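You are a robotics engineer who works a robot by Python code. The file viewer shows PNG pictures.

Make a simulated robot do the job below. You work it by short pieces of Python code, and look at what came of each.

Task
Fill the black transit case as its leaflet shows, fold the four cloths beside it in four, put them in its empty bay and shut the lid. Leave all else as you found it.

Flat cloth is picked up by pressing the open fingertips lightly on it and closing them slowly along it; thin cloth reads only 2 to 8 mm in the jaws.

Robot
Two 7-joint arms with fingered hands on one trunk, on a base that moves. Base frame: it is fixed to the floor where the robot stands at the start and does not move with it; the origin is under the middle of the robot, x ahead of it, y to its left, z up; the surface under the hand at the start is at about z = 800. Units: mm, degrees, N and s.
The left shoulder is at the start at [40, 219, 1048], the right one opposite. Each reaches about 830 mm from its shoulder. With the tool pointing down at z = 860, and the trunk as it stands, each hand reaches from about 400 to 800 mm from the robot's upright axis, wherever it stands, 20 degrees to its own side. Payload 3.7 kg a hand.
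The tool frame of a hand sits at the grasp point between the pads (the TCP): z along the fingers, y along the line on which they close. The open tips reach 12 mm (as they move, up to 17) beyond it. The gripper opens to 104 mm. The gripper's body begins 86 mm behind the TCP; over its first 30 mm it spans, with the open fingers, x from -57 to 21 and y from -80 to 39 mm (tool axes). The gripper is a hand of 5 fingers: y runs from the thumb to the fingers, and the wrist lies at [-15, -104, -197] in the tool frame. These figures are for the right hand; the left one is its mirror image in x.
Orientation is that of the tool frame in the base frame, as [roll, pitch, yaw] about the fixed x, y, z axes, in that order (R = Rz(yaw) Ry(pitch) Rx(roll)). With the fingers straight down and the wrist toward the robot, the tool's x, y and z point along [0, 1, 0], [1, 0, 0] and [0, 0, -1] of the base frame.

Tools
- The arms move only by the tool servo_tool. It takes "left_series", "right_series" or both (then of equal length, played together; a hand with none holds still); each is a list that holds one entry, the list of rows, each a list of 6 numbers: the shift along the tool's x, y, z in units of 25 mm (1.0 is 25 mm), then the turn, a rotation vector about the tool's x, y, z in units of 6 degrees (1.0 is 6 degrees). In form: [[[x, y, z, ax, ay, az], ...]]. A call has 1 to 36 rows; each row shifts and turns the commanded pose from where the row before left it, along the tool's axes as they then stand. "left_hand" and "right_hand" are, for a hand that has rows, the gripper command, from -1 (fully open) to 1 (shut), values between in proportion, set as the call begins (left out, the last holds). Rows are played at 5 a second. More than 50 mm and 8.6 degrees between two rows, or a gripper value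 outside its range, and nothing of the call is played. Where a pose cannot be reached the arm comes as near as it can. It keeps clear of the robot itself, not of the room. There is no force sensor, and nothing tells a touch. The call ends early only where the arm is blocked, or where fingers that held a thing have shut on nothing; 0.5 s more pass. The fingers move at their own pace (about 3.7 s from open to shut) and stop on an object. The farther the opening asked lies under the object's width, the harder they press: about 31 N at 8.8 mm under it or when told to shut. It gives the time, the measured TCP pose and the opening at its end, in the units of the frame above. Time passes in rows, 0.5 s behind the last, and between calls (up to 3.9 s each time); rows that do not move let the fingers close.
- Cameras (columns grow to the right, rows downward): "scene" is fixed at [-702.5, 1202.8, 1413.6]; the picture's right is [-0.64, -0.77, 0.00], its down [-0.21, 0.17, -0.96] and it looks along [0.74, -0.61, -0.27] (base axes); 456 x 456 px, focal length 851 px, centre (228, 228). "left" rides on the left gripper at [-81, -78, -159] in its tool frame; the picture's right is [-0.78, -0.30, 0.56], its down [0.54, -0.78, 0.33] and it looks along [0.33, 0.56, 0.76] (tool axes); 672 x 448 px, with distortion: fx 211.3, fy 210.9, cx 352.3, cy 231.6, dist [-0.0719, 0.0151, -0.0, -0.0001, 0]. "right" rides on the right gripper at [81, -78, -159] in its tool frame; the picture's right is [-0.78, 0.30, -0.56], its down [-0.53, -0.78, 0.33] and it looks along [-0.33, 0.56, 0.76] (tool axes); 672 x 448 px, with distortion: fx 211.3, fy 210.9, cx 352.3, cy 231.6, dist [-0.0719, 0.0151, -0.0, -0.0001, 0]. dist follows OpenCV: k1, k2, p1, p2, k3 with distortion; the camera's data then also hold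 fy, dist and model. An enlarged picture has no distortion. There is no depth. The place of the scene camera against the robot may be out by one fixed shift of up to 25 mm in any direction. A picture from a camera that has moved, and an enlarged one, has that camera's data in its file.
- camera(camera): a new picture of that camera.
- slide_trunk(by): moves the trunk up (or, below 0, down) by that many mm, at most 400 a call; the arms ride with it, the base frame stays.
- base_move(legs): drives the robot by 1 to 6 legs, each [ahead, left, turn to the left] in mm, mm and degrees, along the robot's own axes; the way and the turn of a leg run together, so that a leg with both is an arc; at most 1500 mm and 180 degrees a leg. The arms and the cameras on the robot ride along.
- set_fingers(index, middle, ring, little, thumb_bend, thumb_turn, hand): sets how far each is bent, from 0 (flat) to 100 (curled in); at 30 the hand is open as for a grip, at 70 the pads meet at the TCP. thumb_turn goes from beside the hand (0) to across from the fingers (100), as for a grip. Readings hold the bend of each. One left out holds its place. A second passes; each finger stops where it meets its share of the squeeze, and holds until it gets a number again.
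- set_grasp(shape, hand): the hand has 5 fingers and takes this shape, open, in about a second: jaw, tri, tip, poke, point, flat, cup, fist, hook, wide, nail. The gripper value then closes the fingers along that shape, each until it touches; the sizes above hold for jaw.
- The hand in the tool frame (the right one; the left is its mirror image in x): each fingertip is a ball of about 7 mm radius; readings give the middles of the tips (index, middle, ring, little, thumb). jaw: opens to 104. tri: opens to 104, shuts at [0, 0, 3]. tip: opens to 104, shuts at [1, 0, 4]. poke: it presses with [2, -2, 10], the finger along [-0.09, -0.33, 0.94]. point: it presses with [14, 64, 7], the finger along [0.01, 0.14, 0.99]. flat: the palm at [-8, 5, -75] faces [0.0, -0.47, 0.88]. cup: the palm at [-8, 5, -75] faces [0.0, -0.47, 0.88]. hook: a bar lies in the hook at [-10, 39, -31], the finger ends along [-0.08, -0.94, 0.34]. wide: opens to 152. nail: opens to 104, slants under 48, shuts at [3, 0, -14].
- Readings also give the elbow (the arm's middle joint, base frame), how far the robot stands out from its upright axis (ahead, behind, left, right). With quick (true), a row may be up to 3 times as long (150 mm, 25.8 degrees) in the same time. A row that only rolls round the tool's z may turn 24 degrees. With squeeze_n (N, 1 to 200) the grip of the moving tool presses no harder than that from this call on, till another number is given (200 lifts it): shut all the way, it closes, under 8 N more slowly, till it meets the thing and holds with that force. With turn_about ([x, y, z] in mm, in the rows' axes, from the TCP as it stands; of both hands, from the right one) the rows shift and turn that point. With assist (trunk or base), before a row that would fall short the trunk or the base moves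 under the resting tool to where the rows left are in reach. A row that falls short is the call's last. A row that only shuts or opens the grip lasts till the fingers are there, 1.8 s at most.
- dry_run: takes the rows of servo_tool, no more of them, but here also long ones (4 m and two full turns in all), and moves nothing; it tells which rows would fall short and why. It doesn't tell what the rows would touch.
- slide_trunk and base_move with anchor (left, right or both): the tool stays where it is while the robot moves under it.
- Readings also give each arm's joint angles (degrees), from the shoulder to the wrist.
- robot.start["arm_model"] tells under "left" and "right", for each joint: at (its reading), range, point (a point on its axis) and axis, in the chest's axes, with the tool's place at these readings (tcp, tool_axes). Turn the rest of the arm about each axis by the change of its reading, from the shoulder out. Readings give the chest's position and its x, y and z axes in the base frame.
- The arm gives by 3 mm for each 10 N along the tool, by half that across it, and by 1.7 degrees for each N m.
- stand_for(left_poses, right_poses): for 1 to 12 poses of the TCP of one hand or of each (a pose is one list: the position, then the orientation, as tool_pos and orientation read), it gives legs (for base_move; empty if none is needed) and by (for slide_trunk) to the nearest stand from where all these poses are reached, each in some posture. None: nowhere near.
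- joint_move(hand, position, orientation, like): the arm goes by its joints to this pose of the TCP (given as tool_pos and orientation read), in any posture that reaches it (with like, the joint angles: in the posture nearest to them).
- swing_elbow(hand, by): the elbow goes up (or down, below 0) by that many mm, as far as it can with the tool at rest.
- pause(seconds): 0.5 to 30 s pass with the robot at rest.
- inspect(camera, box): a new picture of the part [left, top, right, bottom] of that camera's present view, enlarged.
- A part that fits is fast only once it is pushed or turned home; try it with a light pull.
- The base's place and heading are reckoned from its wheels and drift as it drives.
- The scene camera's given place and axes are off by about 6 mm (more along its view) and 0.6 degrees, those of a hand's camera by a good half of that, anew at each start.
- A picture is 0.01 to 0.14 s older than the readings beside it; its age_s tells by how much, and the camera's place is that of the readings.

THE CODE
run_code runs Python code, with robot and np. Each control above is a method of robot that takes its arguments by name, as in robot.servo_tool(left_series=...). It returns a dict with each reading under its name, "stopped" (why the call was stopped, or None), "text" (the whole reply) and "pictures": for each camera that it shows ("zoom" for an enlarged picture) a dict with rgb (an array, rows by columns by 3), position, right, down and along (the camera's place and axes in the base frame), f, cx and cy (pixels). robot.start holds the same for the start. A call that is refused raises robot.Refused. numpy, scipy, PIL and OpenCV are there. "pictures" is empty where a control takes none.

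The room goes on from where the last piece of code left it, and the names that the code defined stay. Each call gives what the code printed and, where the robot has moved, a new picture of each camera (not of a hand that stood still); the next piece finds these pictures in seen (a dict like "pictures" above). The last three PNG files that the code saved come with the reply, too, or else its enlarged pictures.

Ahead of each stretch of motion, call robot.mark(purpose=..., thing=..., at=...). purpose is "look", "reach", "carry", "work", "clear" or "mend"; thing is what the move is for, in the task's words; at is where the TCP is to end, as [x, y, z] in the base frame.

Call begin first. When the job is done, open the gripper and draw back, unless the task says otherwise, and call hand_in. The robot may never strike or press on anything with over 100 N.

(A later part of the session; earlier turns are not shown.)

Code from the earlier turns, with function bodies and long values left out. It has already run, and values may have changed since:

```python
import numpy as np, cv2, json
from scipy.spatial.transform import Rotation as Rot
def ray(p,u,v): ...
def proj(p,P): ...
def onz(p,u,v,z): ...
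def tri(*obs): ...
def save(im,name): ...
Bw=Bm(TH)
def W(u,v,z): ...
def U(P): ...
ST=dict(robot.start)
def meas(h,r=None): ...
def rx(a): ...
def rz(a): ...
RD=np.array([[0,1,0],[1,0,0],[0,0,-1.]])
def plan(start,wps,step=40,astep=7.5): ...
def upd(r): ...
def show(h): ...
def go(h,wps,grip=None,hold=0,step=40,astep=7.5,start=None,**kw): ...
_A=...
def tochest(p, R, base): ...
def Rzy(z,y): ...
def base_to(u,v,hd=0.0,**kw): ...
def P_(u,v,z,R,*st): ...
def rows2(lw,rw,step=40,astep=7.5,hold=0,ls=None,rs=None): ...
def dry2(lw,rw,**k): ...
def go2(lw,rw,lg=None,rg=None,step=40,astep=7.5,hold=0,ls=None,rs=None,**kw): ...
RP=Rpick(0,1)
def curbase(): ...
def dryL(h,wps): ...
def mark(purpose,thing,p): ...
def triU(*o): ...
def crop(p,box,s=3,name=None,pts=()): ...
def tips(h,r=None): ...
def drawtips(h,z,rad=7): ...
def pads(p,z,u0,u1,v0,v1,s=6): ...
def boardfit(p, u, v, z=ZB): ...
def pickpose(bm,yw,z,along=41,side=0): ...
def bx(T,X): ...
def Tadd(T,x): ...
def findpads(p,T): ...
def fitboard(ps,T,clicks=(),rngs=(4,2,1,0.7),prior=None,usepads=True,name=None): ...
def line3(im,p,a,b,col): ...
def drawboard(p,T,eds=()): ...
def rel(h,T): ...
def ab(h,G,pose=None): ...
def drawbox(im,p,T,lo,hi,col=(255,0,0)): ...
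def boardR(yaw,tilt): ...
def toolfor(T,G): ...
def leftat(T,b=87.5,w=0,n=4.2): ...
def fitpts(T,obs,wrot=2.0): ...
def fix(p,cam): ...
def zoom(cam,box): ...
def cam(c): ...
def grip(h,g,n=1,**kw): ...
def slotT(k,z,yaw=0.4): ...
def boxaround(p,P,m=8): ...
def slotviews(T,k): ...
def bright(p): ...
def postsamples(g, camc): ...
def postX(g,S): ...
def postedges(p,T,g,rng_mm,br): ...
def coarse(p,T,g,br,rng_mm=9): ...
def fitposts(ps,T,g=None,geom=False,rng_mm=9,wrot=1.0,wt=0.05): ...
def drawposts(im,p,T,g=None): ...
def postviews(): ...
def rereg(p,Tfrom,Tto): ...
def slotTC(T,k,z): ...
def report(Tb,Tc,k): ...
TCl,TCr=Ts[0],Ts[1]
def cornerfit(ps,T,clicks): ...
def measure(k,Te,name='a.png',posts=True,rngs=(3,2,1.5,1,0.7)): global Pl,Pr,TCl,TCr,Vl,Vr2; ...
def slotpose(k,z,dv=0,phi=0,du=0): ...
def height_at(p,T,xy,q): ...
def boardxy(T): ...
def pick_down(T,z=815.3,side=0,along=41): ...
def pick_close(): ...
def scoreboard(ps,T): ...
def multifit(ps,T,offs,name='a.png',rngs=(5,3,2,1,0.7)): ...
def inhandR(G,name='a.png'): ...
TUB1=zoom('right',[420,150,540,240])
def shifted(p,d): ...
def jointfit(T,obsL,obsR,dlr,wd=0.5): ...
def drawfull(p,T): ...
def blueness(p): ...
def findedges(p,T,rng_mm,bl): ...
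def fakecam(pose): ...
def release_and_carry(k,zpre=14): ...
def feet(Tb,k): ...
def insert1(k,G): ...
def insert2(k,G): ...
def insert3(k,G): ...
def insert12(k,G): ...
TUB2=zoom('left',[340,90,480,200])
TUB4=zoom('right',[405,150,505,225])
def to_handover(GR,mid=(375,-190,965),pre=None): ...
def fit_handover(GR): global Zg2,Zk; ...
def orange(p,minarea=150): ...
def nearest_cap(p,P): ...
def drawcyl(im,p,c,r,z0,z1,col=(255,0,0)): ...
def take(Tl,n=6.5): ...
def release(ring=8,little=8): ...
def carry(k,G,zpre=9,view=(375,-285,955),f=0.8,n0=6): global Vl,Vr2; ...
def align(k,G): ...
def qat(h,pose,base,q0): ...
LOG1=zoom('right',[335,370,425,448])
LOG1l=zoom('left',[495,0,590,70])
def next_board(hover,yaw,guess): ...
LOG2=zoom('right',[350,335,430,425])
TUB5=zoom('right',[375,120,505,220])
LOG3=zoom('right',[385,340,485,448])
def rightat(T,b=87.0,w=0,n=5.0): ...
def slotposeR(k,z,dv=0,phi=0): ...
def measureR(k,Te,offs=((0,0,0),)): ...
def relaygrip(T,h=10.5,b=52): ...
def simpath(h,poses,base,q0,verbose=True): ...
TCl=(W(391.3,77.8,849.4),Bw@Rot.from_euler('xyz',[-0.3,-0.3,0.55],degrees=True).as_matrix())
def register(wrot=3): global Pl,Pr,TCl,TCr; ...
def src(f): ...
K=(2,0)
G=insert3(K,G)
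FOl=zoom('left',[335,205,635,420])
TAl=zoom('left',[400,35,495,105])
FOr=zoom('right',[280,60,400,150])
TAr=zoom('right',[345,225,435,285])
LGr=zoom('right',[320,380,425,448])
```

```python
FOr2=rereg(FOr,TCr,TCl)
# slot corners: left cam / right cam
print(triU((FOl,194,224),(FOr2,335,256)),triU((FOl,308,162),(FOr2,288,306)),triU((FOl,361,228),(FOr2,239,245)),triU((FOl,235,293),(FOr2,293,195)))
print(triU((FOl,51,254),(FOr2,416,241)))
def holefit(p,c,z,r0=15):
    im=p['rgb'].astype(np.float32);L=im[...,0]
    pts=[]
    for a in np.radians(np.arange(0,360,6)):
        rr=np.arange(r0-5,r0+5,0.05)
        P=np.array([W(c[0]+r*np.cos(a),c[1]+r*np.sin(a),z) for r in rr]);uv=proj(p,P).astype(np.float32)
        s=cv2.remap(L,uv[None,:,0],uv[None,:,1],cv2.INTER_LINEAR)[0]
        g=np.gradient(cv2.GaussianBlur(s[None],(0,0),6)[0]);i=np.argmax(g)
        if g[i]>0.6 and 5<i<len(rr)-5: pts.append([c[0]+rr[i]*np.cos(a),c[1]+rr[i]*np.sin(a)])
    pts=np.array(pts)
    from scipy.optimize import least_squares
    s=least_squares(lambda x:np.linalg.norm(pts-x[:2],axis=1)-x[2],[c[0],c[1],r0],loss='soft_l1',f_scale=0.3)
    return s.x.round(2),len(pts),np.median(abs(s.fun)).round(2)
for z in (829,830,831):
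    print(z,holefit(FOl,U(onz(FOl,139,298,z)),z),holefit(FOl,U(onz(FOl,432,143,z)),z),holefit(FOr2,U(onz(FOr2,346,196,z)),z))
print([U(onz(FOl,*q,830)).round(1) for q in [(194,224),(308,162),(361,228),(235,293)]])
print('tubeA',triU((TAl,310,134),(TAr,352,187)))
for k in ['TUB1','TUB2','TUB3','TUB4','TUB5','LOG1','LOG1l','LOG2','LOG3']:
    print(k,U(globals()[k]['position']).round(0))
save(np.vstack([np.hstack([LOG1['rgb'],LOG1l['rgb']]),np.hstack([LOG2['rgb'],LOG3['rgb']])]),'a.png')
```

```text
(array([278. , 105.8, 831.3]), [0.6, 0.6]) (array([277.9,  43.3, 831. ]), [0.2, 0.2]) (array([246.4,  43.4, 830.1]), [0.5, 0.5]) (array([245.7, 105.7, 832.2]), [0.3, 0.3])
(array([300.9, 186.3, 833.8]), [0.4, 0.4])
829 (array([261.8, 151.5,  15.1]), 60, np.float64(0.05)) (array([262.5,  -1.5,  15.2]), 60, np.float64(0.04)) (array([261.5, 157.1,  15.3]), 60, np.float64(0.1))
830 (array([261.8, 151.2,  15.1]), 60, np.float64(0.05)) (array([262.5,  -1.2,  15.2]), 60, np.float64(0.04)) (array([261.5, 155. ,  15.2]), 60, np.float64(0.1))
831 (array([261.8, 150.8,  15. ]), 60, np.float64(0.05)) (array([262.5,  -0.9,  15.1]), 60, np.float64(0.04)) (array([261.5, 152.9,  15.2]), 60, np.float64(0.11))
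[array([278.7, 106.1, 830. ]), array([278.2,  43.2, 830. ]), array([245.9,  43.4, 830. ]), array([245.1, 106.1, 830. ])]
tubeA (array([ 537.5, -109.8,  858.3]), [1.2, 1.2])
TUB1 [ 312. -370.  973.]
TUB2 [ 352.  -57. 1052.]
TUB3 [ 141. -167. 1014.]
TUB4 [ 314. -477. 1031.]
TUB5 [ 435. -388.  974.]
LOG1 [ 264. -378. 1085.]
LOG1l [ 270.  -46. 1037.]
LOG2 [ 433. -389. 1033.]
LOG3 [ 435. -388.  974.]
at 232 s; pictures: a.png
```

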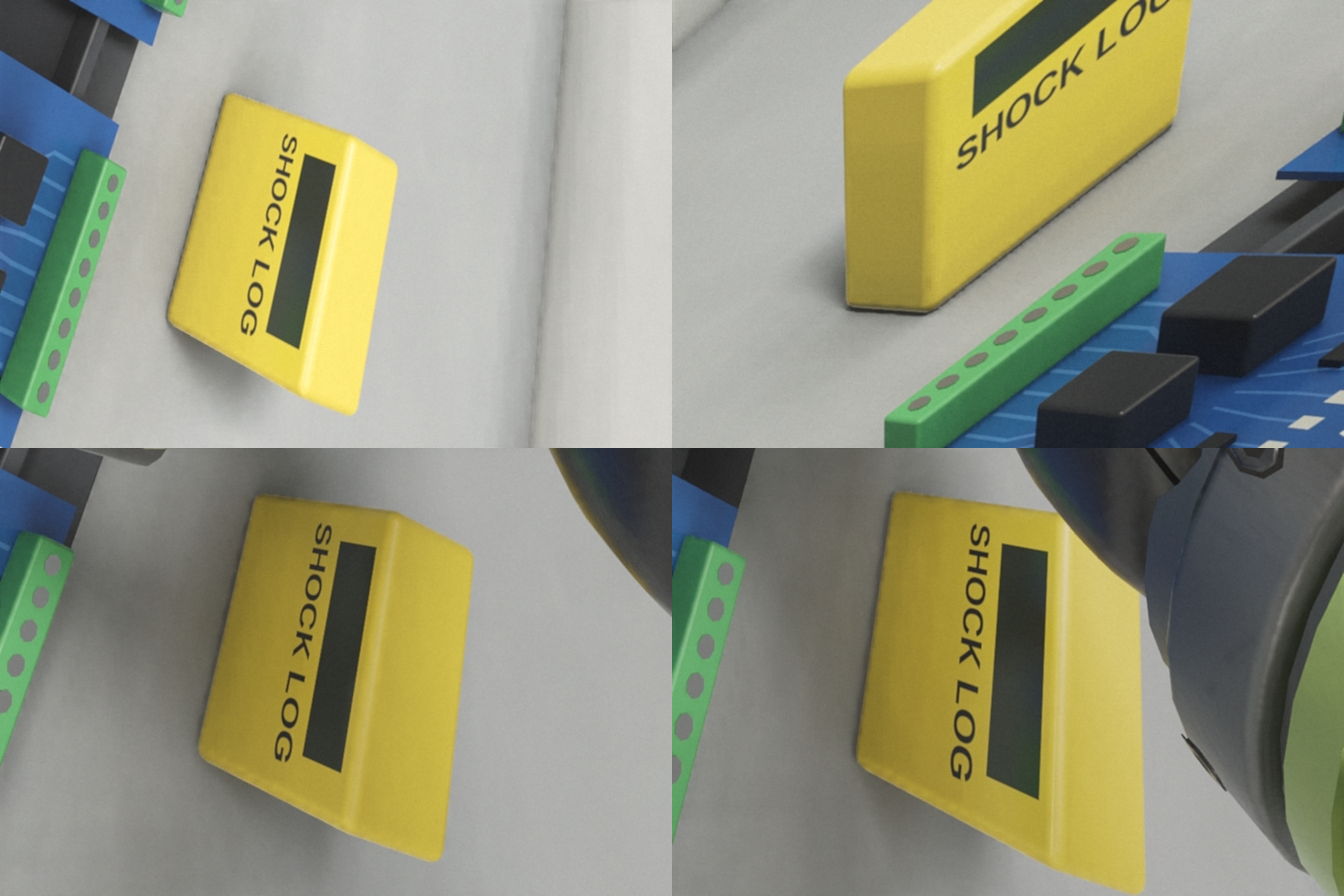

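```python
from scipy.optimize import least_squares
def edgefind(p,P,Tn,rng,thr=1.0):
    # P points, Tn tangents (3D); returns image points on strongest edge, normals, mask
    im=cv2.GaussianBlur(p['rgb'].astype(np.float32),(0,0),1.0);H,Wd=im.shape[:2]
    a=proj(p,P);b=proj(p,P+Tn*0.5);t=b-a;t/=np.linalg.norm(t,axis=1)[:,None]+1e-9;n=np.c_[-t[:,1],t[:,0]]
    sc=p['f']/((P-p['position'])@p['along']);out=a.copy();ok=np.zeros(len(P),bool)
    for i in range(len(P)):
        R=max(2.5,rng*sc[i]);s=np.arange(-R-1,R+1.01,0.5);q=(a[i]+s[:,None]*n[i]).astype(np.float32)
        if q.min()<2 or q[:,0].max()>Wd-3 or q[:,1].max()>H-3: continue
        v=cv2.remap(im,q[None,:,0],q[None,:,1],cv2.INTER_LINEAR)[0];g=np.linalg.norm(np.gradient(v,axis=0),axis=1)*2
        w=g*np.exp(-(s/R)**2*0.5);j=np.argmax(w[2:-2])+2
        if g[j]>thr*4 and g[j]>=g[j-1] and g[j]>=g[j+1]: out[i]=q[j];ok[i]=True
    return out,n,ok,sc
def frame_z(a):
    a=a/np.linalg.norm(a);x=np.cross([0,1,0],a);x/=np.linalg.norm(x);return np.c_[x,np.cross(a,x),a]
TUBE=dict(r=13.0,rc=13.3,h=60.,hc=8.)
def tubepts(p,base,ax,D):
    F=frame_z(ax);c=F.T@(p['position']-base);a0=np.arctan2(c[1],c[0]);d=np.hypot(c[0],c[1]);al=np.arccos(min(.99,D['r']/d))
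    P=[];Tn=[]
    def arc(r,z,aa):
        for a in aa: P.append([r*np.cos(a0+a),r*np.sin(a0+a),z]);Tn.append([-np.sin(a0+a),np.cos(a0+a),0])
    arc(D['r'],0.3,np.linspace(-al*.85,al*.85,12));arc(D['rc'],D['h']-D['hc'],np.linspace(-al*.85,al*.85,12));arc(D['rc']-0.3,D['h']-0.3,np.linspace(al*1.1,2*np.pi-al*1.1,16))
    for s in (-1,1):
        for z in np.linspace(3,D['h']-D['hc']-2,12): P.append([D['r']*np.cos(a0+s*al),D['r']*np.sin(a0+s*al),z]);Tn.append([0,0,1])
        for z in np.linspace(D['h']-D['hc']+1.5,D['h']-2,3): P.append([D['rc']*np.cos(a0+s*al),D['rc']*np.sin(a0+s*al),z]);Tn.append([0,0,1])
    return base+np.array(P)@F.T,np.array(Tn)@F.T
def genfit(ps,fn,x0,sig,rngs=(3,2,1,0.6),name=None,masks=None):
    x=np.array(x0,float);x0=x.copy();sig=np.array(sig,float)
    for rg in rngs:
        obs=[]
        for k,p in enumerate(ps):
            P,Tn=fn(p,x);o=list(edgefind(p,P,Tn,rg))
            if masks and masks[k] is not None: o[2]=o[2]&masks[k](P,proj(p,P))
            obs.append(o)
        def res(x):
            r=[(((proj(p,fn(p,x)[0])-o[0])*o[1]).sum(1)/o[3])[o[2]] for p,o in zip(ps,obs)]
            return np.concatenate(r+[(x-x0)/sig*0.3])
        s=least_squares(res,x,loss='cauchy',f_scale=max(0.2,rg*0.3));x=s.x
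    print('n',[int(o[2].sum()) for o in obs],'med',np.median(abs(s.fun)).round(2),'x',np.array2string(x,precision=1,suppress_small=True))
    if name:
        ims=[]
        for p,o in zip(ps,obs):
            im=p['rgb'].copy()
            for q in proj(p,fn(p,x)[0]): cv2.circle(im,(int(round(q[0])),int(round(q[1]))),2,(255,0,0),-1)
            for q in o[0][o[2]]: cv2.circle(im,(int(round(q[0])),int(round(q[1]))),1,(0,0,255),-1)
            ims.append(im)
        if len(ims)>2:
            if len(ims)%2: ims.append(ims[0]*0)
            save(np.vstack([np.hstack(ims[i:i+2]) for i in range(0,len(ims),2)]),name)
        else: save(np.hstack(ims),name)
    return x
fnT=lambda p,x: tubepts(p,W(*x[:3]),np.array([0,0,1.]),dict(r=x[3],rc=x[4],h=x[5],hc=x[6]))
xa=genfit([TAl,TAr],fnT,[537.5,-109.8,799,13,13.3,59,8],[20,20,20,5,5,10,5],name='a.png')
save(np.vstack([np.hstack([TUB1['rgb'],TUB2['rgb']]),np.hstack([TUB4['rgb'],TUB5['rgb']])]),'b.png')
```

```text
n [55, 6] med 0.05 x [ 536.9 -108.9  801.9   13.9   13.8   56.3    8.1]
at 232 s; pictures: a.png, b.png
```

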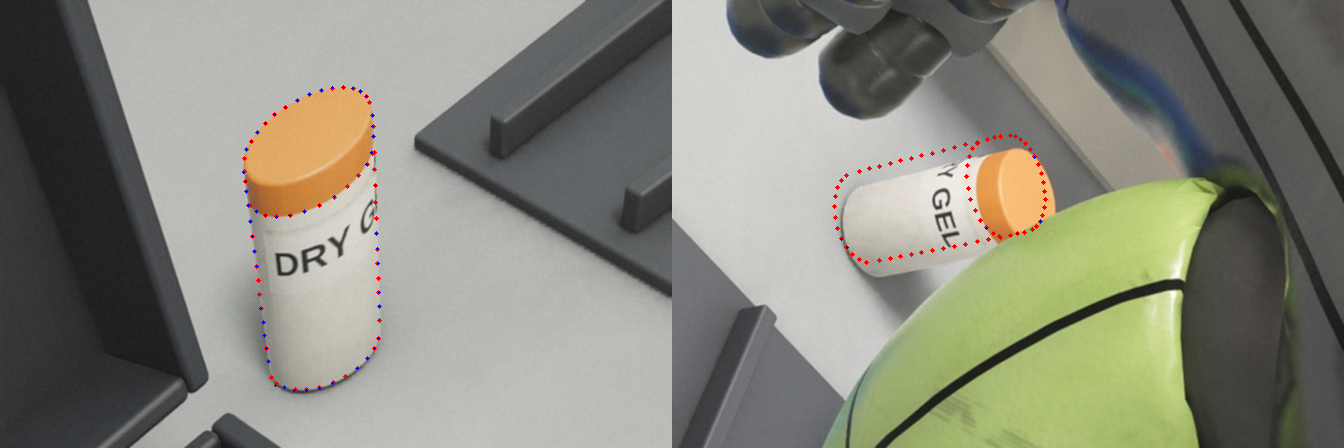

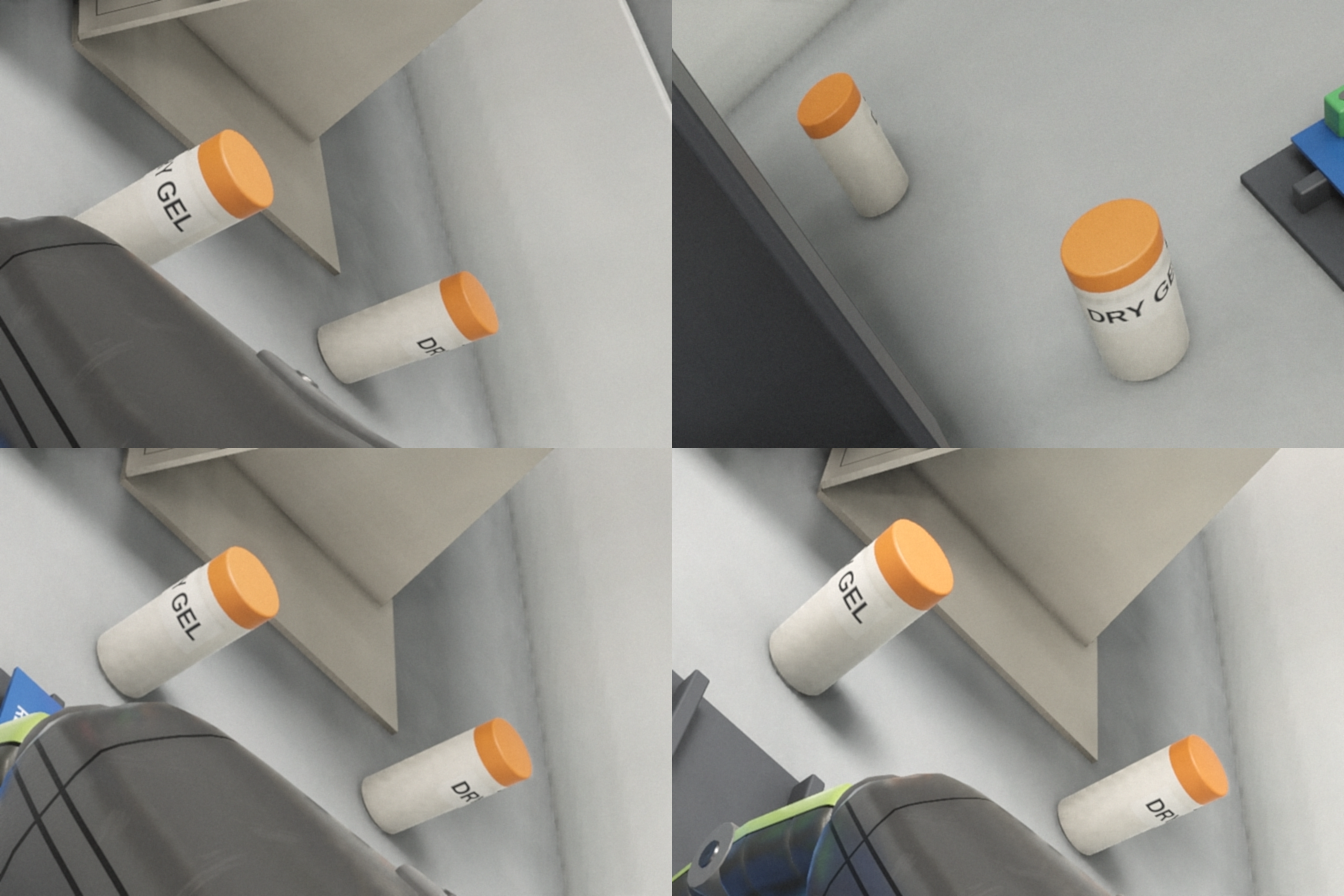

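```python
TUBE=dict(r=14.0,rc=13.9,h=56.8,hc=8.2)
fnT3=lambda p,x: tubepts(p,W(*x[:3]),np.array([0,0,1.]),TUBE)
for nm,p,qa,qb in [('TUB1',TUB1,(244,168),(478,302)),('TUB2',TUB2,(440,238),(155,100)),('TUB4',TUB4,(251,134),(511,300)),('TUB5',TUB5,(251,110),(535,317))]:
    for q in (qa,qb):
        c=U(onz(p,*q,857));print(nm,end=' ');genfit([p],fnT3,[c[0],c[1],800],[20,20,20])
c=U(onz(TAr,352,187,857));genfit([TAr],fnT3,[c[0],c[1],800],[20,20,20],name='a.png')
def boxpts(p,T,D,rr=2.0):
    # silhouette edges of a rounded box; T=(origin at bottom centre,R); D=(lx,ly,lz)
    c=T[1].T@(p['position']-T[0]);h=np.array([D[0]/2,D[1]/2,D[2]/2]);ce=np.array([0,0,D[2]/2]);c=c-ce;P=[];Tn=[]
    for k in range(3):
        i,j=[a for a in range(3) if a!=k]
        for si in (-1,1):
            for sj in (-1,1):
                vi=c[i]*si>h[i];vj=c[j]*sj>h[j]
                if vi!=vj:
                    e=np.zeros(3);e[i]=si*(h[i]-rr);e[j]=sj*(h[j]-rr);d=c-e;n=np.zeros(3);n[i]=-d[j];n[j]=d[i];n/=np.linalg.norm(n)
                    if n[i]*si+n[j]*sj<0:n=-n
                    for t in np.linspace(-h[k]+4,h[k]-4,10):
                        q=e+n*rr;q[k]=t;P.append(q+ce);tt=np.zeros(3);tt[k]=1;Tn.append(tt)
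    return T[0]+np.array(P)@T[1].T,np.array(Tn)@T[1].T
print(triU((LGr,418,100),(LOG1,352,138)),triU((LGr,370,402),(LOG1,300,393)),triU((LOG2,395,64),(LOG1,352,138)),triU((LOG2,347,382),(LOG1,300,393)))
print([U(onz(LOG2,*q,798)).round(1) for q in [(256,46),(198,305)]],[U(onz(LGr,*q,798)).round(1) for q in [(277,54),(216,320)]])
```

```text
TUB1 n [45] med 0.08 x [ 539.  -111.3  799.8]
TUB1 n [58] med 0.01 x [702.  -64.8 801.5]
TUB2 n [54] med 0.02 x [ 539.9 -108.9  798.4]
TUB2 n [52] med 0.04 x [703.4 -63.9 798.1]
TUB4 n [54] med 0.04 x [ 539.4 -111.   800. ]
TUB4 n [52] med 0.03 x [702.7 -64.2 801.5]
TUB5 n [55] med 0.12 x [ 539.  -111.8  798.2]
TUB5 n [57] med 0.05 x [701.8 -65.5 799.8]
n [43] med 0.06 x [ 542.4 -109.7  801.5]
(array([ 576.7, -352.2,  882.9]), [0.1, 0.1]) (array([ 678.9, -412.8,  815.5]), [0.7, 0.7]) (array([ 615.2, -350. ,  857.6]), [1.2, 1.2]) (array([ 612.1, -407.7,  858.6]), [1.0, 1.0])
[array([ 622.1, -350. ,  798. ]), array([ 621. , -409.4,  798. ])] [array([ 627.1, -348.5,  798. ]), array([ 627.2, -409.3,  798. ])]
at 232 s; pictures: a.png
```

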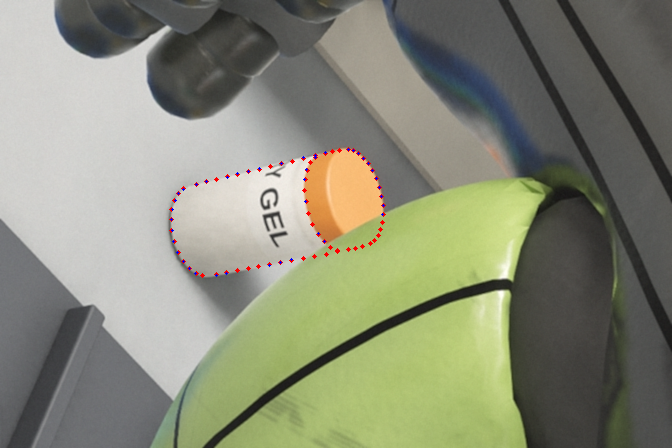

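```python
fnB=lambda p,x: boxpts(p,(W(*x[:3]),Bw@rz(x[3])),x[4:7])
for p in (LOG2,LOG3,LGr,LOG1):
    zb=799.5
    x=genfit([p],fnB,[634,-379,zb,0,30,60,56],[20,20,0.1,5,10,10,10],rngs=(8,5,3,2,1,0.6),name='a.png' if p is LOG2 else ('b.png' if p is LGr else None))
```

```text
n [51] med 0.01 x [ 633.5 -380.1  799.5   -1.2   29.4   60.4   53.6]
n [25] med 0.04 x [ 632.6 -380.4  799.5   -3.1   29.7   60.5   53.8]
n [49] med 0.0 x [ 637.5 -378.8  799.5   -1.5   30.4   61.    54.8]
n [53] med 0.01 x [ 636.  -378.2  799.5   -1.4   30.1   60.7   54.8]
at 232 s; pictures: a.png, b.png
```

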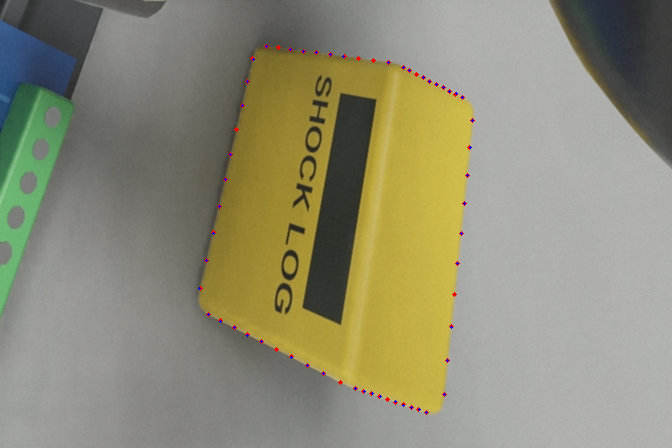

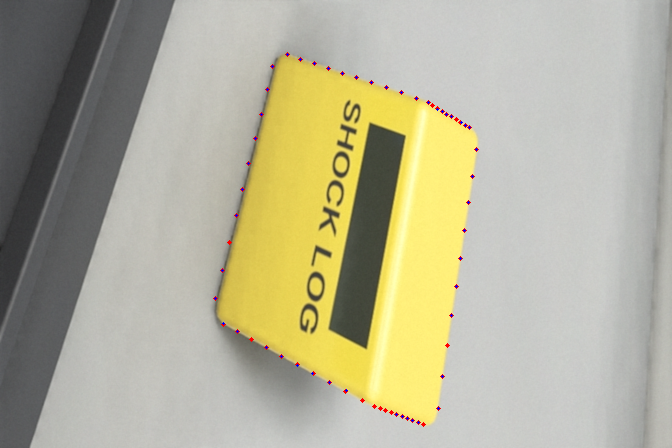

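```python
print(ST['stands out'],_A['right'][5].tolist())
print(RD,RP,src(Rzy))
def Ry_(yaw,tilt=0): return rz(yaw)@RD@rx(tilt)
q0=np.array(ST['right_joint angles'])
def chk(h,p,R,base,q0):
    q=np.array(q0,float);rg=_A[h][5];mid=rg.mean(1);half=(rg[:,1]-rg[:,0])/2
    w,o=simpath(h,[(W(*p),Bw@R)]*4,base,q);return round(w,0),o[-1]
for base in [(-70,-129,0,1047),(-10,-129,0,1047),(-10,-60,0,1047),(-20,-60,10,1047)]:
    print('BASE',base)
    for nm,p,ys in [('A',(540,-110,843),(20,45,60)),('B',(703,-64,843),(45,60,75)),('L',(634,-379,840),(0,90)),('hL',(262,150,848),(0,30,60,90)),('hR',(262,0,848),(0,30,60,90)),('slot',(262,75,845),(0,90))]:
        print('  ',nm,[(y,)+chk('right',p,Ry_(y),base,q0) for y in ys])
```

```text
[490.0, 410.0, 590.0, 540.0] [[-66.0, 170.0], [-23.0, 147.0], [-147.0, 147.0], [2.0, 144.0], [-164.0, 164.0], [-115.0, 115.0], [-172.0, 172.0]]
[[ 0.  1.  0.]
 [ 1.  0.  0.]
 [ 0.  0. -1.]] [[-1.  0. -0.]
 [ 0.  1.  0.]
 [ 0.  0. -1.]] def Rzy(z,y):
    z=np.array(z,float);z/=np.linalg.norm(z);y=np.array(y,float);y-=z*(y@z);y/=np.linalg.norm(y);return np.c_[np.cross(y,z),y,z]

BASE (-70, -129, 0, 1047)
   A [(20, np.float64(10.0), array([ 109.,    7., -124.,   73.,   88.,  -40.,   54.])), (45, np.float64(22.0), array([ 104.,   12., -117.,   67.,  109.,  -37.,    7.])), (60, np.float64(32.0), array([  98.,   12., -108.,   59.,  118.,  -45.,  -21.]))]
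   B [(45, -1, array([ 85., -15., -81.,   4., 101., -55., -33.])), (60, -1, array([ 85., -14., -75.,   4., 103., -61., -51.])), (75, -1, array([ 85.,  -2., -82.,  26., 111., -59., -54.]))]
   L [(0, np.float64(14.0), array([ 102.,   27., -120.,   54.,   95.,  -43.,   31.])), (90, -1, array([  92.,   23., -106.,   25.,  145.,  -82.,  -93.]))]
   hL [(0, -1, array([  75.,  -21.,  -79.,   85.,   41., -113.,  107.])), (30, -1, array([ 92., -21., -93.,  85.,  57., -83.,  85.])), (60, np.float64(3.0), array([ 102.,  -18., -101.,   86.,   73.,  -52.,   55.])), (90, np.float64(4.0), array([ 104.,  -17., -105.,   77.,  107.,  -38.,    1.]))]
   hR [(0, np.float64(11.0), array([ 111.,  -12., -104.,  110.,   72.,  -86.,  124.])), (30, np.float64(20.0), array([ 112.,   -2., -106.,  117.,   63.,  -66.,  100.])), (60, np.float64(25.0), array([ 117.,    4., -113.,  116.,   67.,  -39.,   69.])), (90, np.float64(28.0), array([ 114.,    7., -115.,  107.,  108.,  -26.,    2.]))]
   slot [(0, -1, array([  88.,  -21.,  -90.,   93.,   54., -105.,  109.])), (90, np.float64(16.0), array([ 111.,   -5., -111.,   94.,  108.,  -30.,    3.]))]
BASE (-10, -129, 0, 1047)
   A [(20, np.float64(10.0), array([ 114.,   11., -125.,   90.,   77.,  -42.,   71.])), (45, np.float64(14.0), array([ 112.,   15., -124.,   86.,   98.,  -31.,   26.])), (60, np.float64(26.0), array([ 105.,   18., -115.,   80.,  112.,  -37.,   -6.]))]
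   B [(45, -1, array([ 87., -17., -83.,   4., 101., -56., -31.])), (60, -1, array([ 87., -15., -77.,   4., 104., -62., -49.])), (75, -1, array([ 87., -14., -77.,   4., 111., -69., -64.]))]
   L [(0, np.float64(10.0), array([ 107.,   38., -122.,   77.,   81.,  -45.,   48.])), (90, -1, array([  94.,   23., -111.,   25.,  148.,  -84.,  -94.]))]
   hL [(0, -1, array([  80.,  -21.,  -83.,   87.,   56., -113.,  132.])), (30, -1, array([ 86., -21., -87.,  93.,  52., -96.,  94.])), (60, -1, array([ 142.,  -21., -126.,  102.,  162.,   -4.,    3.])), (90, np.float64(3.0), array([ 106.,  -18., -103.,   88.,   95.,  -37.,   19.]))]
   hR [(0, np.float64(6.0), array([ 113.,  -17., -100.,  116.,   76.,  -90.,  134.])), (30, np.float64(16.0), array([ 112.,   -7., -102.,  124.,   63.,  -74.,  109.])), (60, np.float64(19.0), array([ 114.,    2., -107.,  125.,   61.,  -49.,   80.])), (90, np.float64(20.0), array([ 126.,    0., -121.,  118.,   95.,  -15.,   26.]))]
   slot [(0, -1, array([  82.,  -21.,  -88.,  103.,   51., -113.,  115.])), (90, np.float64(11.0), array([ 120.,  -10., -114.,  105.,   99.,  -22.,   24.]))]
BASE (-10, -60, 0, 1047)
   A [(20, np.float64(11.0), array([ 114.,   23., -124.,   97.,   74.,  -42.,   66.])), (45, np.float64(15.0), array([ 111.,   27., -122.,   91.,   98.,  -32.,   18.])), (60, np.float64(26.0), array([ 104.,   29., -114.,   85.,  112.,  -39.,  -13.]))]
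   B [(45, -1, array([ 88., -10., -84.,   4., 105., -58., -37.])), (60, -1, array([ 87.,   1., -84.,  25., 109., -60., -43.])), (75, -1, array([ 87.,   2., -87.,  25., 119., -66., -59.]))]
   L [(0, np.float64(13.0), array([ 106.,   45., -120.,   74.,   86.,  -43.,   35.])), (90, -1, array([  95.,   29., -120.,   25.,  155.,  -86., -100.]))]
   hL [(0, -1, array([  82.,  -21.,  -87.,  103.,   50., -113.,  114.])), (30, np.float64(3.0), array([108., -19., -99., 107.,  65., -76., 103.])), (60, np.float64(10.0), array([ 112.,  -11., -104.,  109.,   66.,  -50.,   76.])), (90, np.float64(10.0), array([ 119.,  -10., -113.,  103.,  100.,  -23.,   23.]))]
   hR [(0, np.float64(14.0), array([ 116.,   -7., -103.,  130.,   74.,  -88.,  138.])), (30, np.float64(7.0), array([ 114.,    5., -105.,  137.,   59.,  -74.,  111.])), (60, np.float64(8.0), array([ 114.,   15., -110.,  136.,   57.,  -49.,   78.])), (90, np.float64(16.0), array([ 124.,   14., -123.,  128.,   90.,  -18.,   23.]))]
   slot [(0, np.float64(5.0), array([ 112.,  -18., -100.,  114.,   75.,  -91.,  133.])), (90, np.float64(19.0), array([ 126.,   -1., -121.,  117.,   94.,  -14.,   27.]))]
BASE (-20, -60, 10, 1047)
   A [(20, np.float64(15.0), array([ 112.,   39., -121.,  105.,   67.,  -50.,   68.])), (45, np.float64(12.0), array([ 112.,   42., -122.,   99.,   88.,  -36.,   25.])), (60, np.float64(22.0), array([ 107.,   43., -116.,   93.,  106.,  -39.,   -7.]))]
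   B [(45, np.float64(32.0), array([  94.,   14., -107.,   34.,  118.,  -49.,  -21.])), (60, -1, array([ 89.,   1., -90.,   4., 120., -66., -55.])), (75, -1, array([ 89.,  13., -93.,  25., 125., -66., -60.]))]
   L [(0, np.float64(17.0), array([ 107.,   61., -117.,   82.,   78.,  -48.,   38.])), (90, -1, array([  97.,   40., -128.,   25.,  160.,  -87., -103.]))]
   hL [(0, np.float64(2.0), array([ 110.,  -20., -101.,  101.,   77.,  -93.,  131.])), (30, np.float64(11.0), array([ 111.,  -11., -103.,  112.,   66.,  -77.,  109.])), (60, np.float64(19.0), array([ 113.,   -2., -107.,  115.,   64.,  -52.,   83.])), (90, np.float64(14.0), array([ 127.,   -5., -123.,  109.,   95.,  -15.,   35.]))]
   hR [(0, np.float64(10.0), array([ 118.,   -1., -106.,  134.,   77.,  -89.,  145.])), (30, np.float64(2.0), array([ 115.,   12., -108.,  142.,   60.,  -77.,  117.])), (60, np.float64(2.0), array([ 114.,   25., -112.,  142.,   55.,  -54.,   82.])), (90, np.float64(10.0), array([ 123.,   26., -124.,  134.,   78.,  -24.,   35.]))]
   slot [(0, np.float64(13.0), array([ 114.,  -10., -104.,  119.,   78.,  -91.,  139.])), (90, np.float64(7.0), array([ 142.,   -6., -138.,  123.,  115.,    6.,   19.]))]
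at 232 s; pictures: none, as the robot has not moved
```

```python
pl=meas('left')
X,e=tri((FOl,72,165),(FOr2,517,210));print('thumb IP side',(pl[1].T@(X-pl[0])).round(1),e)
# finger joints on plane x=-16 of the left tool
def onplane(p,u,v,O,n):
    o,d=ray(p,u,v);return o+d*((O-o)@n)/(d@n)
for nm,q,xx in [('thumbIP',(517,210),-8),('thumbMP',(570,143),-10),('idxDIP',(542,301),-16),('idxPIP',(595,293),-16)]:
    X=onplane(FOr2,*q,pl[0]+pl[1][:,0]*xx,pl[1][:,0]);print(nm,(pl[1].T@(X-pl[0])).round(1))
res=[]
for bu in (-20,0):
  for bv in (-120,-85,-50):
    for hd in (6,12,18):
        base=(bu,bv,hd,1047)
        m=[chk('right',p,Ry_(y),base,q0)[0] for p,y in [((540,-110,848),25),((703,-64,848),45),((634,-379,845),0),((262,150,853),33),((262,0,853),45),((262,75,850),0)]]
        print(base,[int(x) for x in m])
```

```text
thumb IP side [ -8.7 -22.7 -15.2] [1.1, 1.1]
thumbIP [ -8.  -21.7 -15.5]
thumbMP [-10.  -31.4 -48.5]
idxDIP [-16.   17.   -9.5]
idxPIP [-16.   26.7 -32.8]
(-20, -120, 6, 1047) [9, -1, 13, 2, 14, 2]
(-20, -120, 12, 1047) [13, 25, 16, 5, 10, 6]
(-20, -120, 18, 1047) [15, 26, 18, 10, 7, 10]
(-20, -85, 6, 1047) [10, -1, 14, 5, 8, 7]
(-20, -85, 12, 1047) [13, 30, 17, 10, 4, 11]
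(-20, -85, 18, 1047) [15, 26, 19, 15, -1, 15]
(-20, -50, 6, 1047) [10, 17, 16, 11, 2, 11]
(-20, -50, 12, 1047) [13, 30, 18, 15, -1, 15]
(-20, -50, 18, 1047) [15, 26, 20, 20, -1, 19]
(0, -120, 6, 1047) [13, 20, 14, -1, 12, -1]
(0, -120, 12, 1047) [15, 27, 16, 3, 9, 4]
(0, -120, 18, 1047) [17, 23, 19, 8, 5, 8]
(0, -85, 6, 1047) [13, 28, 15, 4, 6, 4]
(0, -85, 12, 1047) [15, 27, 17, 8, 2, 8]
(0, -85, 18, 1047) [17, 23, 20, 13, -1, 12]
(0, -50, 6, 1047) [13, 31, 16, 9, -1, 9]
(0, -50, 12, 1047) [15, 27, 18, 13, -1, 12]
(0, -50, 18, 1047) [16, 24, 21, 17, -1, 16]
at 232 s; pictures: none, as the robot has not moved
```

```python
B0=curbase();B1=(-20,-115,14,B0[3])
def pre(p,R,Bnew,Bold):
    # pose now that becomes (p,R) after the base has gone from Bold to Bnew
    pc,Rc=tochest(p,R,Bnew);Rb=rz(Bold[2]);return (W(*(Rb@pc+[Bold[0],Bold[1],Bold[3]])),Bw@Rb@Rc)
LP=pre((360,290,965),Ry_(-60),B1,B0);RPp=pre((505,-135,945),Ry_(25),B1,B0)
print(U(LP[0]),U(RPp[0]))
pl=meas('left');pr=meas('right')
lw=[(pl[0]+[0,0,45],pl[1],15),LP+(30,)]
w,o=simpath('left',plan(pl,lw),B0,ST['left_joint angles']);print(w,o[-1])
w,o=simpath('right',plan(pr,[RPp]),B0,ST['right_joint angles']);print(w,o[-1])
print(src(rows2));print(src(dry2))
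dry2(lw,[RPp])
```

```text
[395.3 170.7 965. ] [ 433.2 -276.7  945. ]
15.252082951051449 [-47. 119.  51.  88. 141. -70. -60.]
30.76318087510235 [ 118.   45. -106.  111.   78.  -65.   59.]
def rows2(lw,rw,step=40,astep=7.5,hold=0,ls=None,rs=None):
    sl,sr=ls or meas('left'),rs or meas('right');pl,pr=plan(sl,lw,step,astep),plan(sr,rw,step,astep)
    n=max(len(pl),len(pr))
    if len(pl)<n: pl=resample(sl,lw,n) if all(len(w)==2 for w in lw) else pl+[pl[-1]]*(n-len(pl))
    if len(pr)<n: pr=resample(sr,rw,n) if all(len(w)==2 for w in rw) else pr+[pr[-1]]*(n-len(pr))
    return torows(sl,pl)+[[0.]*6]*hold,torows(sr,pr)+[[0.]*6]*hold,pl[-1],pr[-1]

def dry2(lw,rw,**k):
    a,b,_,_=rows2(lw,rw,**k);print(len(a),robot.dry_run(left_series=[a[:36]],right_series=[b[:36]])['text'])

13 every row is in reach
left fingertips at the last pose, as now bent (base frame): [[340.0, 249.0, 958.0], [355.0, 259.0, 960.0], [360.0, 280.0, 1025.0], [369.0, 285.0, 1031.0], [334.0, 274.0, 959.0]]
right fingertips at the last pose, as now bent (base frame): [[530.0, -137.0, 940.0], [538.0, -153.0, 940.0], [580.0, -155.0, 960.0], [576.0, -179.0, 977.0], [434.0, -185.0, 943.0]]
at 232 s; pictures: scene
```

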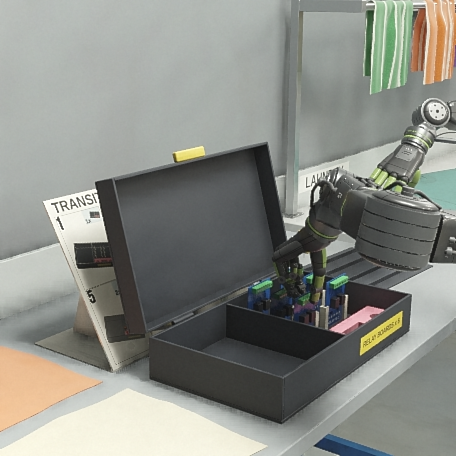

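```python
print(ST['right_shape'],ST['left_shape'])
mark('clear','relay board',U(LP[0]))
upd(robot.set_fingers(hand='left',index=60,middle=60,thumb_bend=61));print(ST['left_finger_gap'],ST['left_fingertips'])
if ST['left_finger_gap']>18:
    r=go2(lw,[RPp],rg=0.0)
    print(ST['right_bend'],ST['right_fingertips'],ST['right_finger_gap'])
```

```text
fingers fingers
24.6 [[-5.8, 19.9, 4.9], [10.4, 14.9, 3.0], [25.2, -7.1, -61.9], [35.5, -6.5, -67.9], [0.2, -19.1, 3.2]]
left uvz [395.6 171.6 964.8] eul [179.7   0.1  15.9] gap 25.6 q [-54.1, 116.1, 61.9, 88.3, 135.1, -72.9, -55.8] elbow [ 101.4  365.3 1131. ] t 236.5
  err [ 0.2  0.9 -0.2] 0.3
right uvz [ 433.4 -276.3  944.2] eul [179.9   0.2 100.8] gap 51.7 q [131.4, 40.1, -124.4, 111.0, 83.9, -53.3, 61.8] elbow [ 163.6 -542.9 1207. ] t 236.5
  err [ 0.2  0.5 -0.8] 0.3
[49.0, 50.0, 95.0, 96.0, 50.0, 100.0] [[8.1, 33.2, 4.2], [-9.2, 32.8, 4.4], [-25.4, -7.2, -55.2], [-36.2, -8.3, -61.6], [0.8, -34.5, 3.7]] 51.7
at 237 s; pictures: scene, right, left
```

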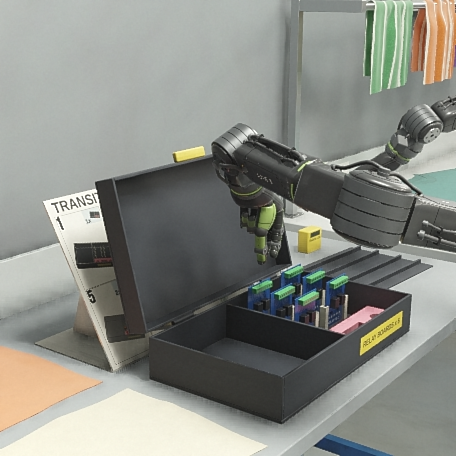

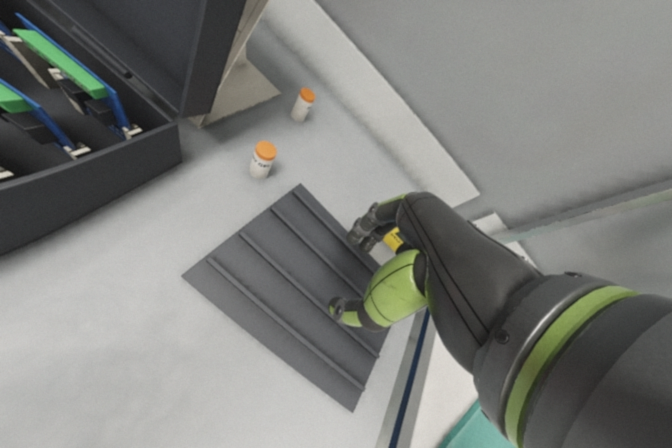

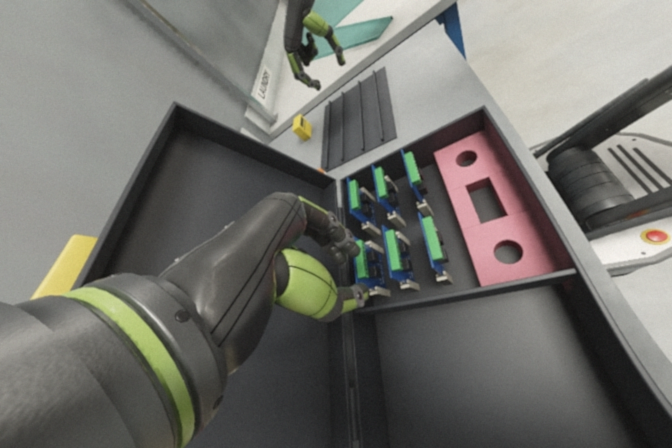

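```python
mark('reach','dry gel tube',(505,-135,945))
base_to(-20,-115,14);show('left');show('right');print(curbase())
pr_=cam('right');pl_=cam('left')
ZA=zoom('right',boxaround(pr_,[W(540+a,-110+b,z) for a in (-25,25) for b in (-25,25) for z in (795,865)],4))
c=U(onz(ZA,*nearest_cap(ZA,(540,-110,855)),854));print(c)
xa=genfit([ZA],fnT3,[c[0],c[1],800],[20,20,20],rngs=(4,3,2,1,0.6),name='a.png')
```

```text
None [13.4, -122.5, 27.4] [ -16.6 -122.1    0. ] [580.0, 400.0, 560.0, 480.0] [15.5, -119.5, 1046.9]
left uvz [370.  281.2 963.6] eul [179.7   0.2  29.4] gap 25.6 q [-54.2, 116.2, 61.9, 88.2, 135.1, -72.8, -55.8] elbow [  38.3  400.6 1131. ] t 238.2
right uvz [ 510.7 -144.9  943.5] eul [180.    0.2 114.3] gap 51.7 q [131.3, 40.1, -124.4, 110.9, 84.0, -53.2, 61.7] elbow [ 309.2 -466.7 1205.9] t 238.2
(np.float64(-13.870082766882348), np.float64(-119.70012867177643), np.float64(13.399999999999999), np.float64(1046.9))
[ 540.1 -115.8  854. ]
n [47] med 0.08 x [ 542.6 -116.3  797.8]
at 238 s; pictures: scene, right, left, a.png
```

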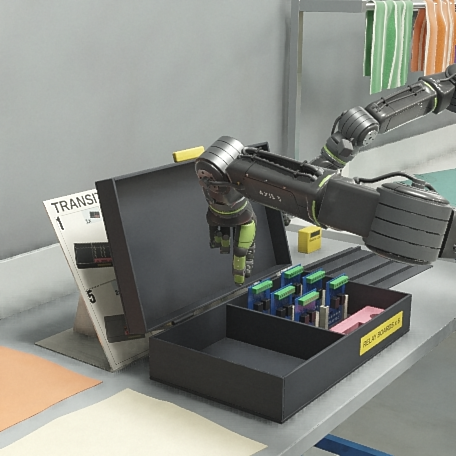

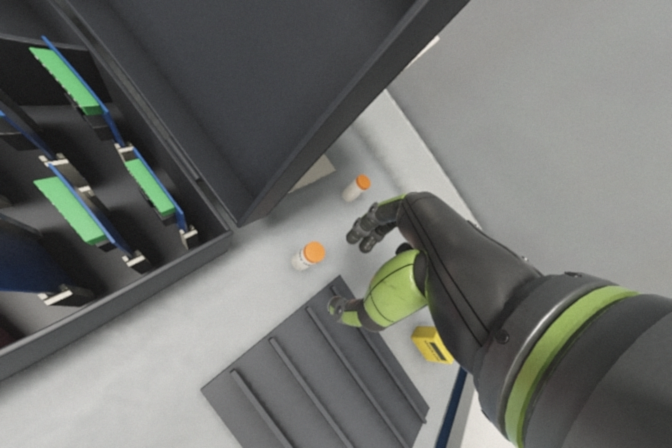

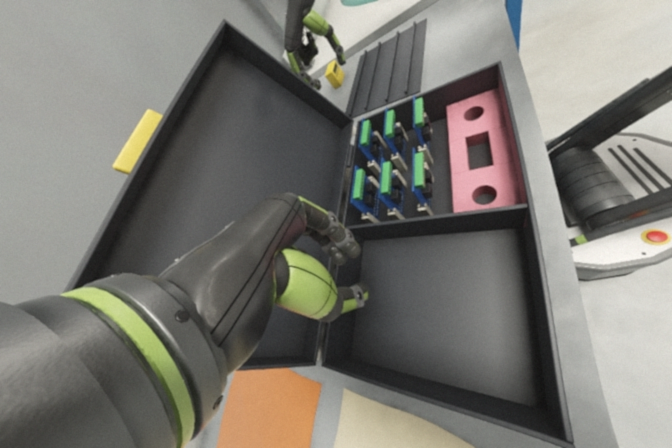

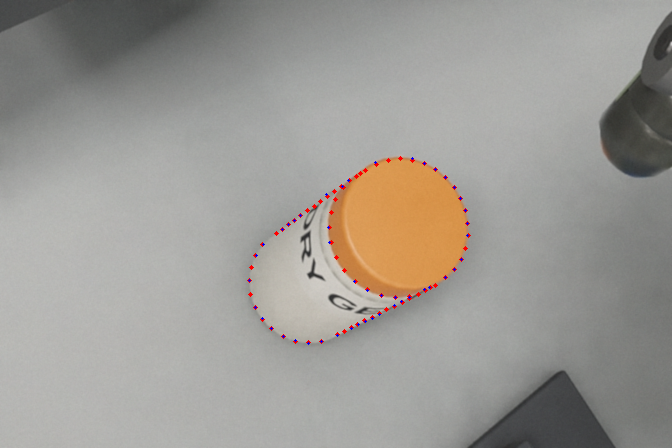

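```python
RA=Ry_(25)
def tubegrasp(x,R,d=11):
    top=x[2]+TUBE['h'];p=np.array([x[0],x[1],top-d+4])+R[:,1]*1.5+R[:,0]*0.3;return p
gA=tubegrasp(xa,RA);mark('reach','dry gel tube',gA)
go('right',[P_(gA[0]-2,gA[1]-2,gA[2]+32,RA,26),P_(*gA,RA,11)],grip=0.15,squeeze_n=12)
print(ST['right_fingertips'])
ZA=zoom('right',[285,200,415,325]);xa2=genfit([ZA],fnT3,xa,[5,5,5],name='a.png')
print('tube top in tool',rel('right',(W(xa2[0],xa2[1],xa2[2]+TUBE['h']),np.eye(3)))[0])
```

```text
right uvz [ 543.1 -115.2  848.1] eul [179.9  -0.2 115. ] gap 44.2 q [115.1, 34.5, -123.9, 103.7, 69.4, -47.2, 68.9] elbow [ 354.4 -430.4 1151.9] t 239.8
  err [-0.8  0.2  0.5] 0.2
[[7.5, 28.8, 4.4], [-9.1, 28.4, 3.8], [-25.0, -6.6, -55.5], [-36.2, -8.3, -61.6], [0.2, -29.4, 3.1]]
n [49] med 0.11 x [ 541.4 -115.9  797.9]
tube top in tool [ 0.1 -1.8 -6.6]
at 240 s; pictures: scene, right, a.png
```

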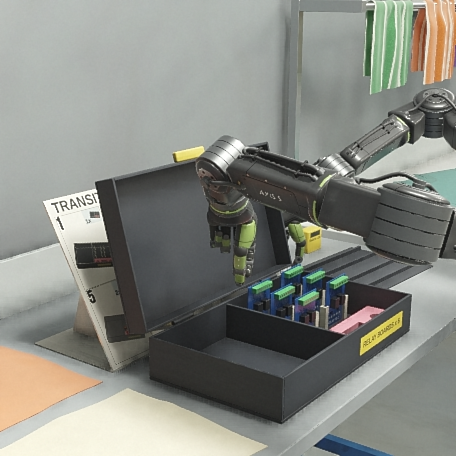

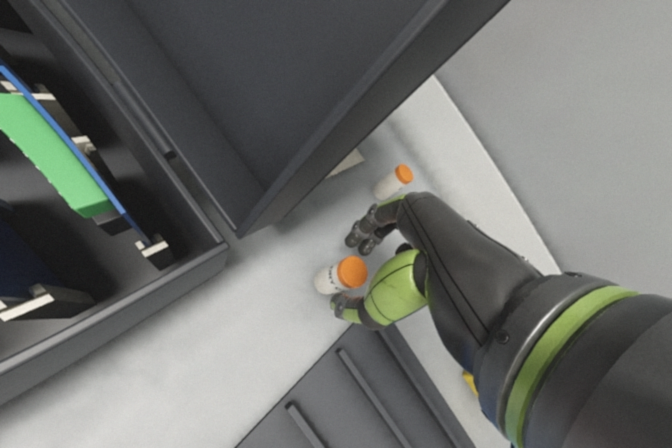

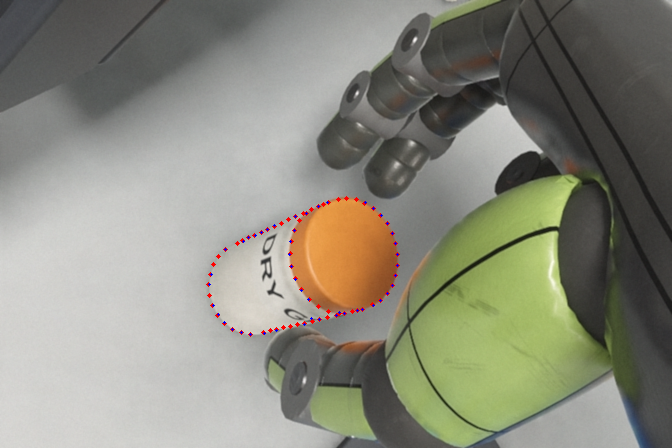

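```python
upd(robot.set_fingers(hand='right',index=66,middle=66,thumb_bend=67));print(ST['right_finger_gap'],ST['right_bend'],ST['right_fingertips'])
def axof(x): return Bw@np.array([np.tan(np.radians(x[3])),np.tan(np.radians(x[4])),1.])
fnT5=lambda p,x: tubepts(p,W(*x[:3]),axof(x),TUBE)
ZA=zoom('right',[285,200,415,325]);xa3=genfit([ZA],fnT5,list(xa2)+[0,0],[5,5,0.3,5,5],name='a.png')
```

```text
22.8 [56.0, 59.0, 95.0, 96.0, 67.0, 100.0] [[6.5, 24.1, 5.7], [-11.5, 19.8, 7.0], [-25.0, -6.6, -55.5], [-36.2, -8.3, -61.6], [1.6, -13.0, 3.9]]
n [14] med 0.08 x [ 544.3 -115.9  797.9   -5.8   -0.4]
at 241 s; pictures: scene, right, a.png
```

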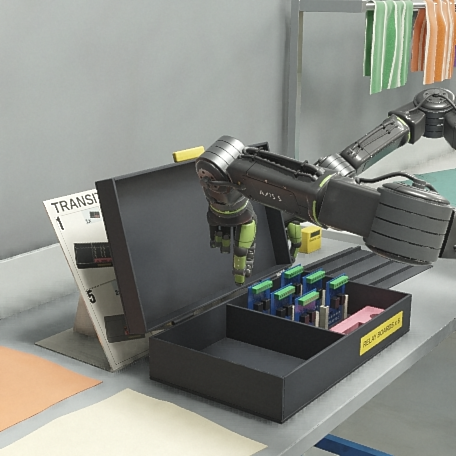

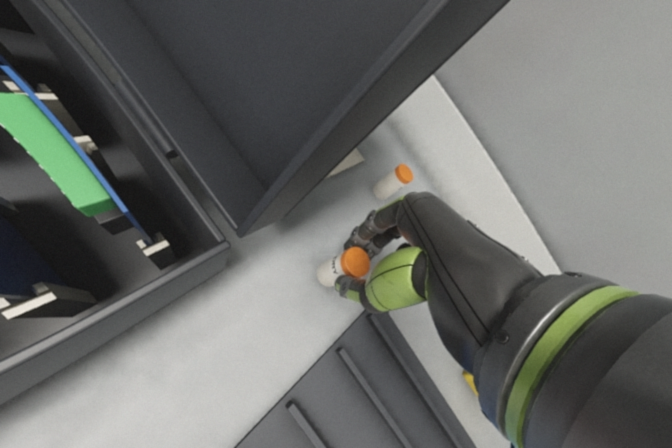

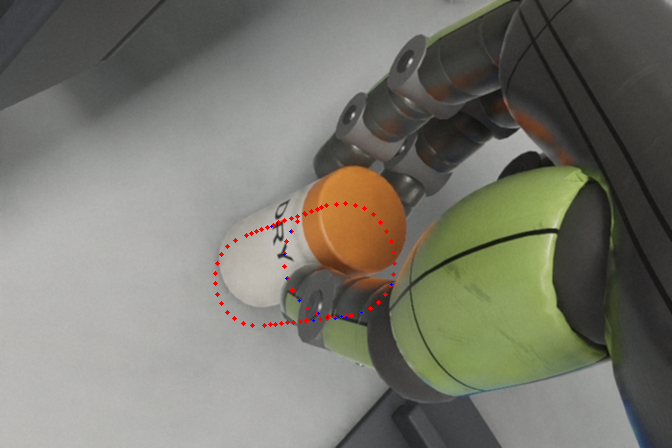

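```python
pr=meas('right');c=U(pr[0]+pr[1]@[1.3,5.9,0])
xa3=genfit([ZA],fnT5,[c[0],c[1],797.9,0,0],[5,5,1,5,5],rngs=(4,3,2,1,0.6),name='a.png')
def tubepose(x): return (W(*x[:3]),frame_z(axof(x)))
GT=rel('right',tubepose(xa3));print(GT[0],GT[1][:,2])
```

```text
n [53] med 0.05 x [ 547.9 -112.1  798.9    1.1    0.5]
[ 0.6  6.3 49.3] [ 0.  0. -1.]
at 241 s; pictures: a.png
```

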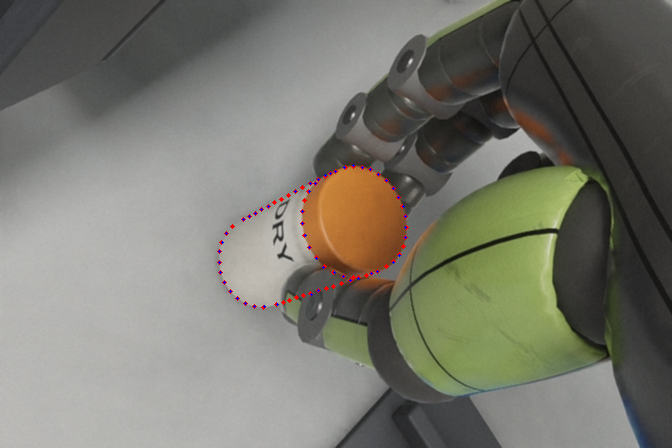

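```python
ZF=832.
pl_=cam('left');HZ=zoom('left',[440,85,525,215])
hl=holefit(HZ,U(onz(pl_,484,194,ZF)),ZF);hr=holefit(HZ,U(onz(pl_,474,113,ZF)),ZF);print(hl,hr)
HL=np.array([261.8+2,150.5-5.5]);HR=np.array([262.5+2,-0.6-5.5])
def tooltube(uv,zb,G,R):
    # tool pose that stands the tube upright with its foot at (uv,zb), nearest to bench orientation R
    Rw=Bw@R;a=Rw@G[1][:,2];v=np.cross(a,[0,0,1]);Rw=Rot.from_rotvec(v/max(np.linalg.norm(v),1e-9)*np.arcsin(min(1,np.linalg.norm(v)))).as_matrix()@Rw
    return (W(uv[0],uv[1],zb)-Rw@GT[0],Rw) if G is GT else (W(uv[0],uv[1],zb)-Rw@G[0],Rw)
RH=Ry_(33);e=tooltube(HL,ZF+12,GT,RH);a=tooltube(HL,ZF+60,GT,RH)
wps=[P_(540,-118,880,RA,16),P_(500,-125,925,RA,30),P_(390,-100,950,Ry_(28),40),P_(285,10,950,Ry_(31),40),(a[0]+Bw@[0,-20,4],a[1],40),(e[0]+[0,0,28],e[1],20),e+(14,)]
print(U(e[0]));dryL('right',wps);print(simpath('right',plan(meas('right'),wps),curbase(),ST['right_joint angles'])[0])
```

```text
(array([264.9, 152.9,  14.9]), 60, np.float64(0.05)) (array([266.4,   3.2,  14.8]), 60, np.float64(0.07))
[258.  140.3 893.2]
19 every row is in reach
9.380443203986207
at 241 s; pictures: scene, 719_zoom.png
```

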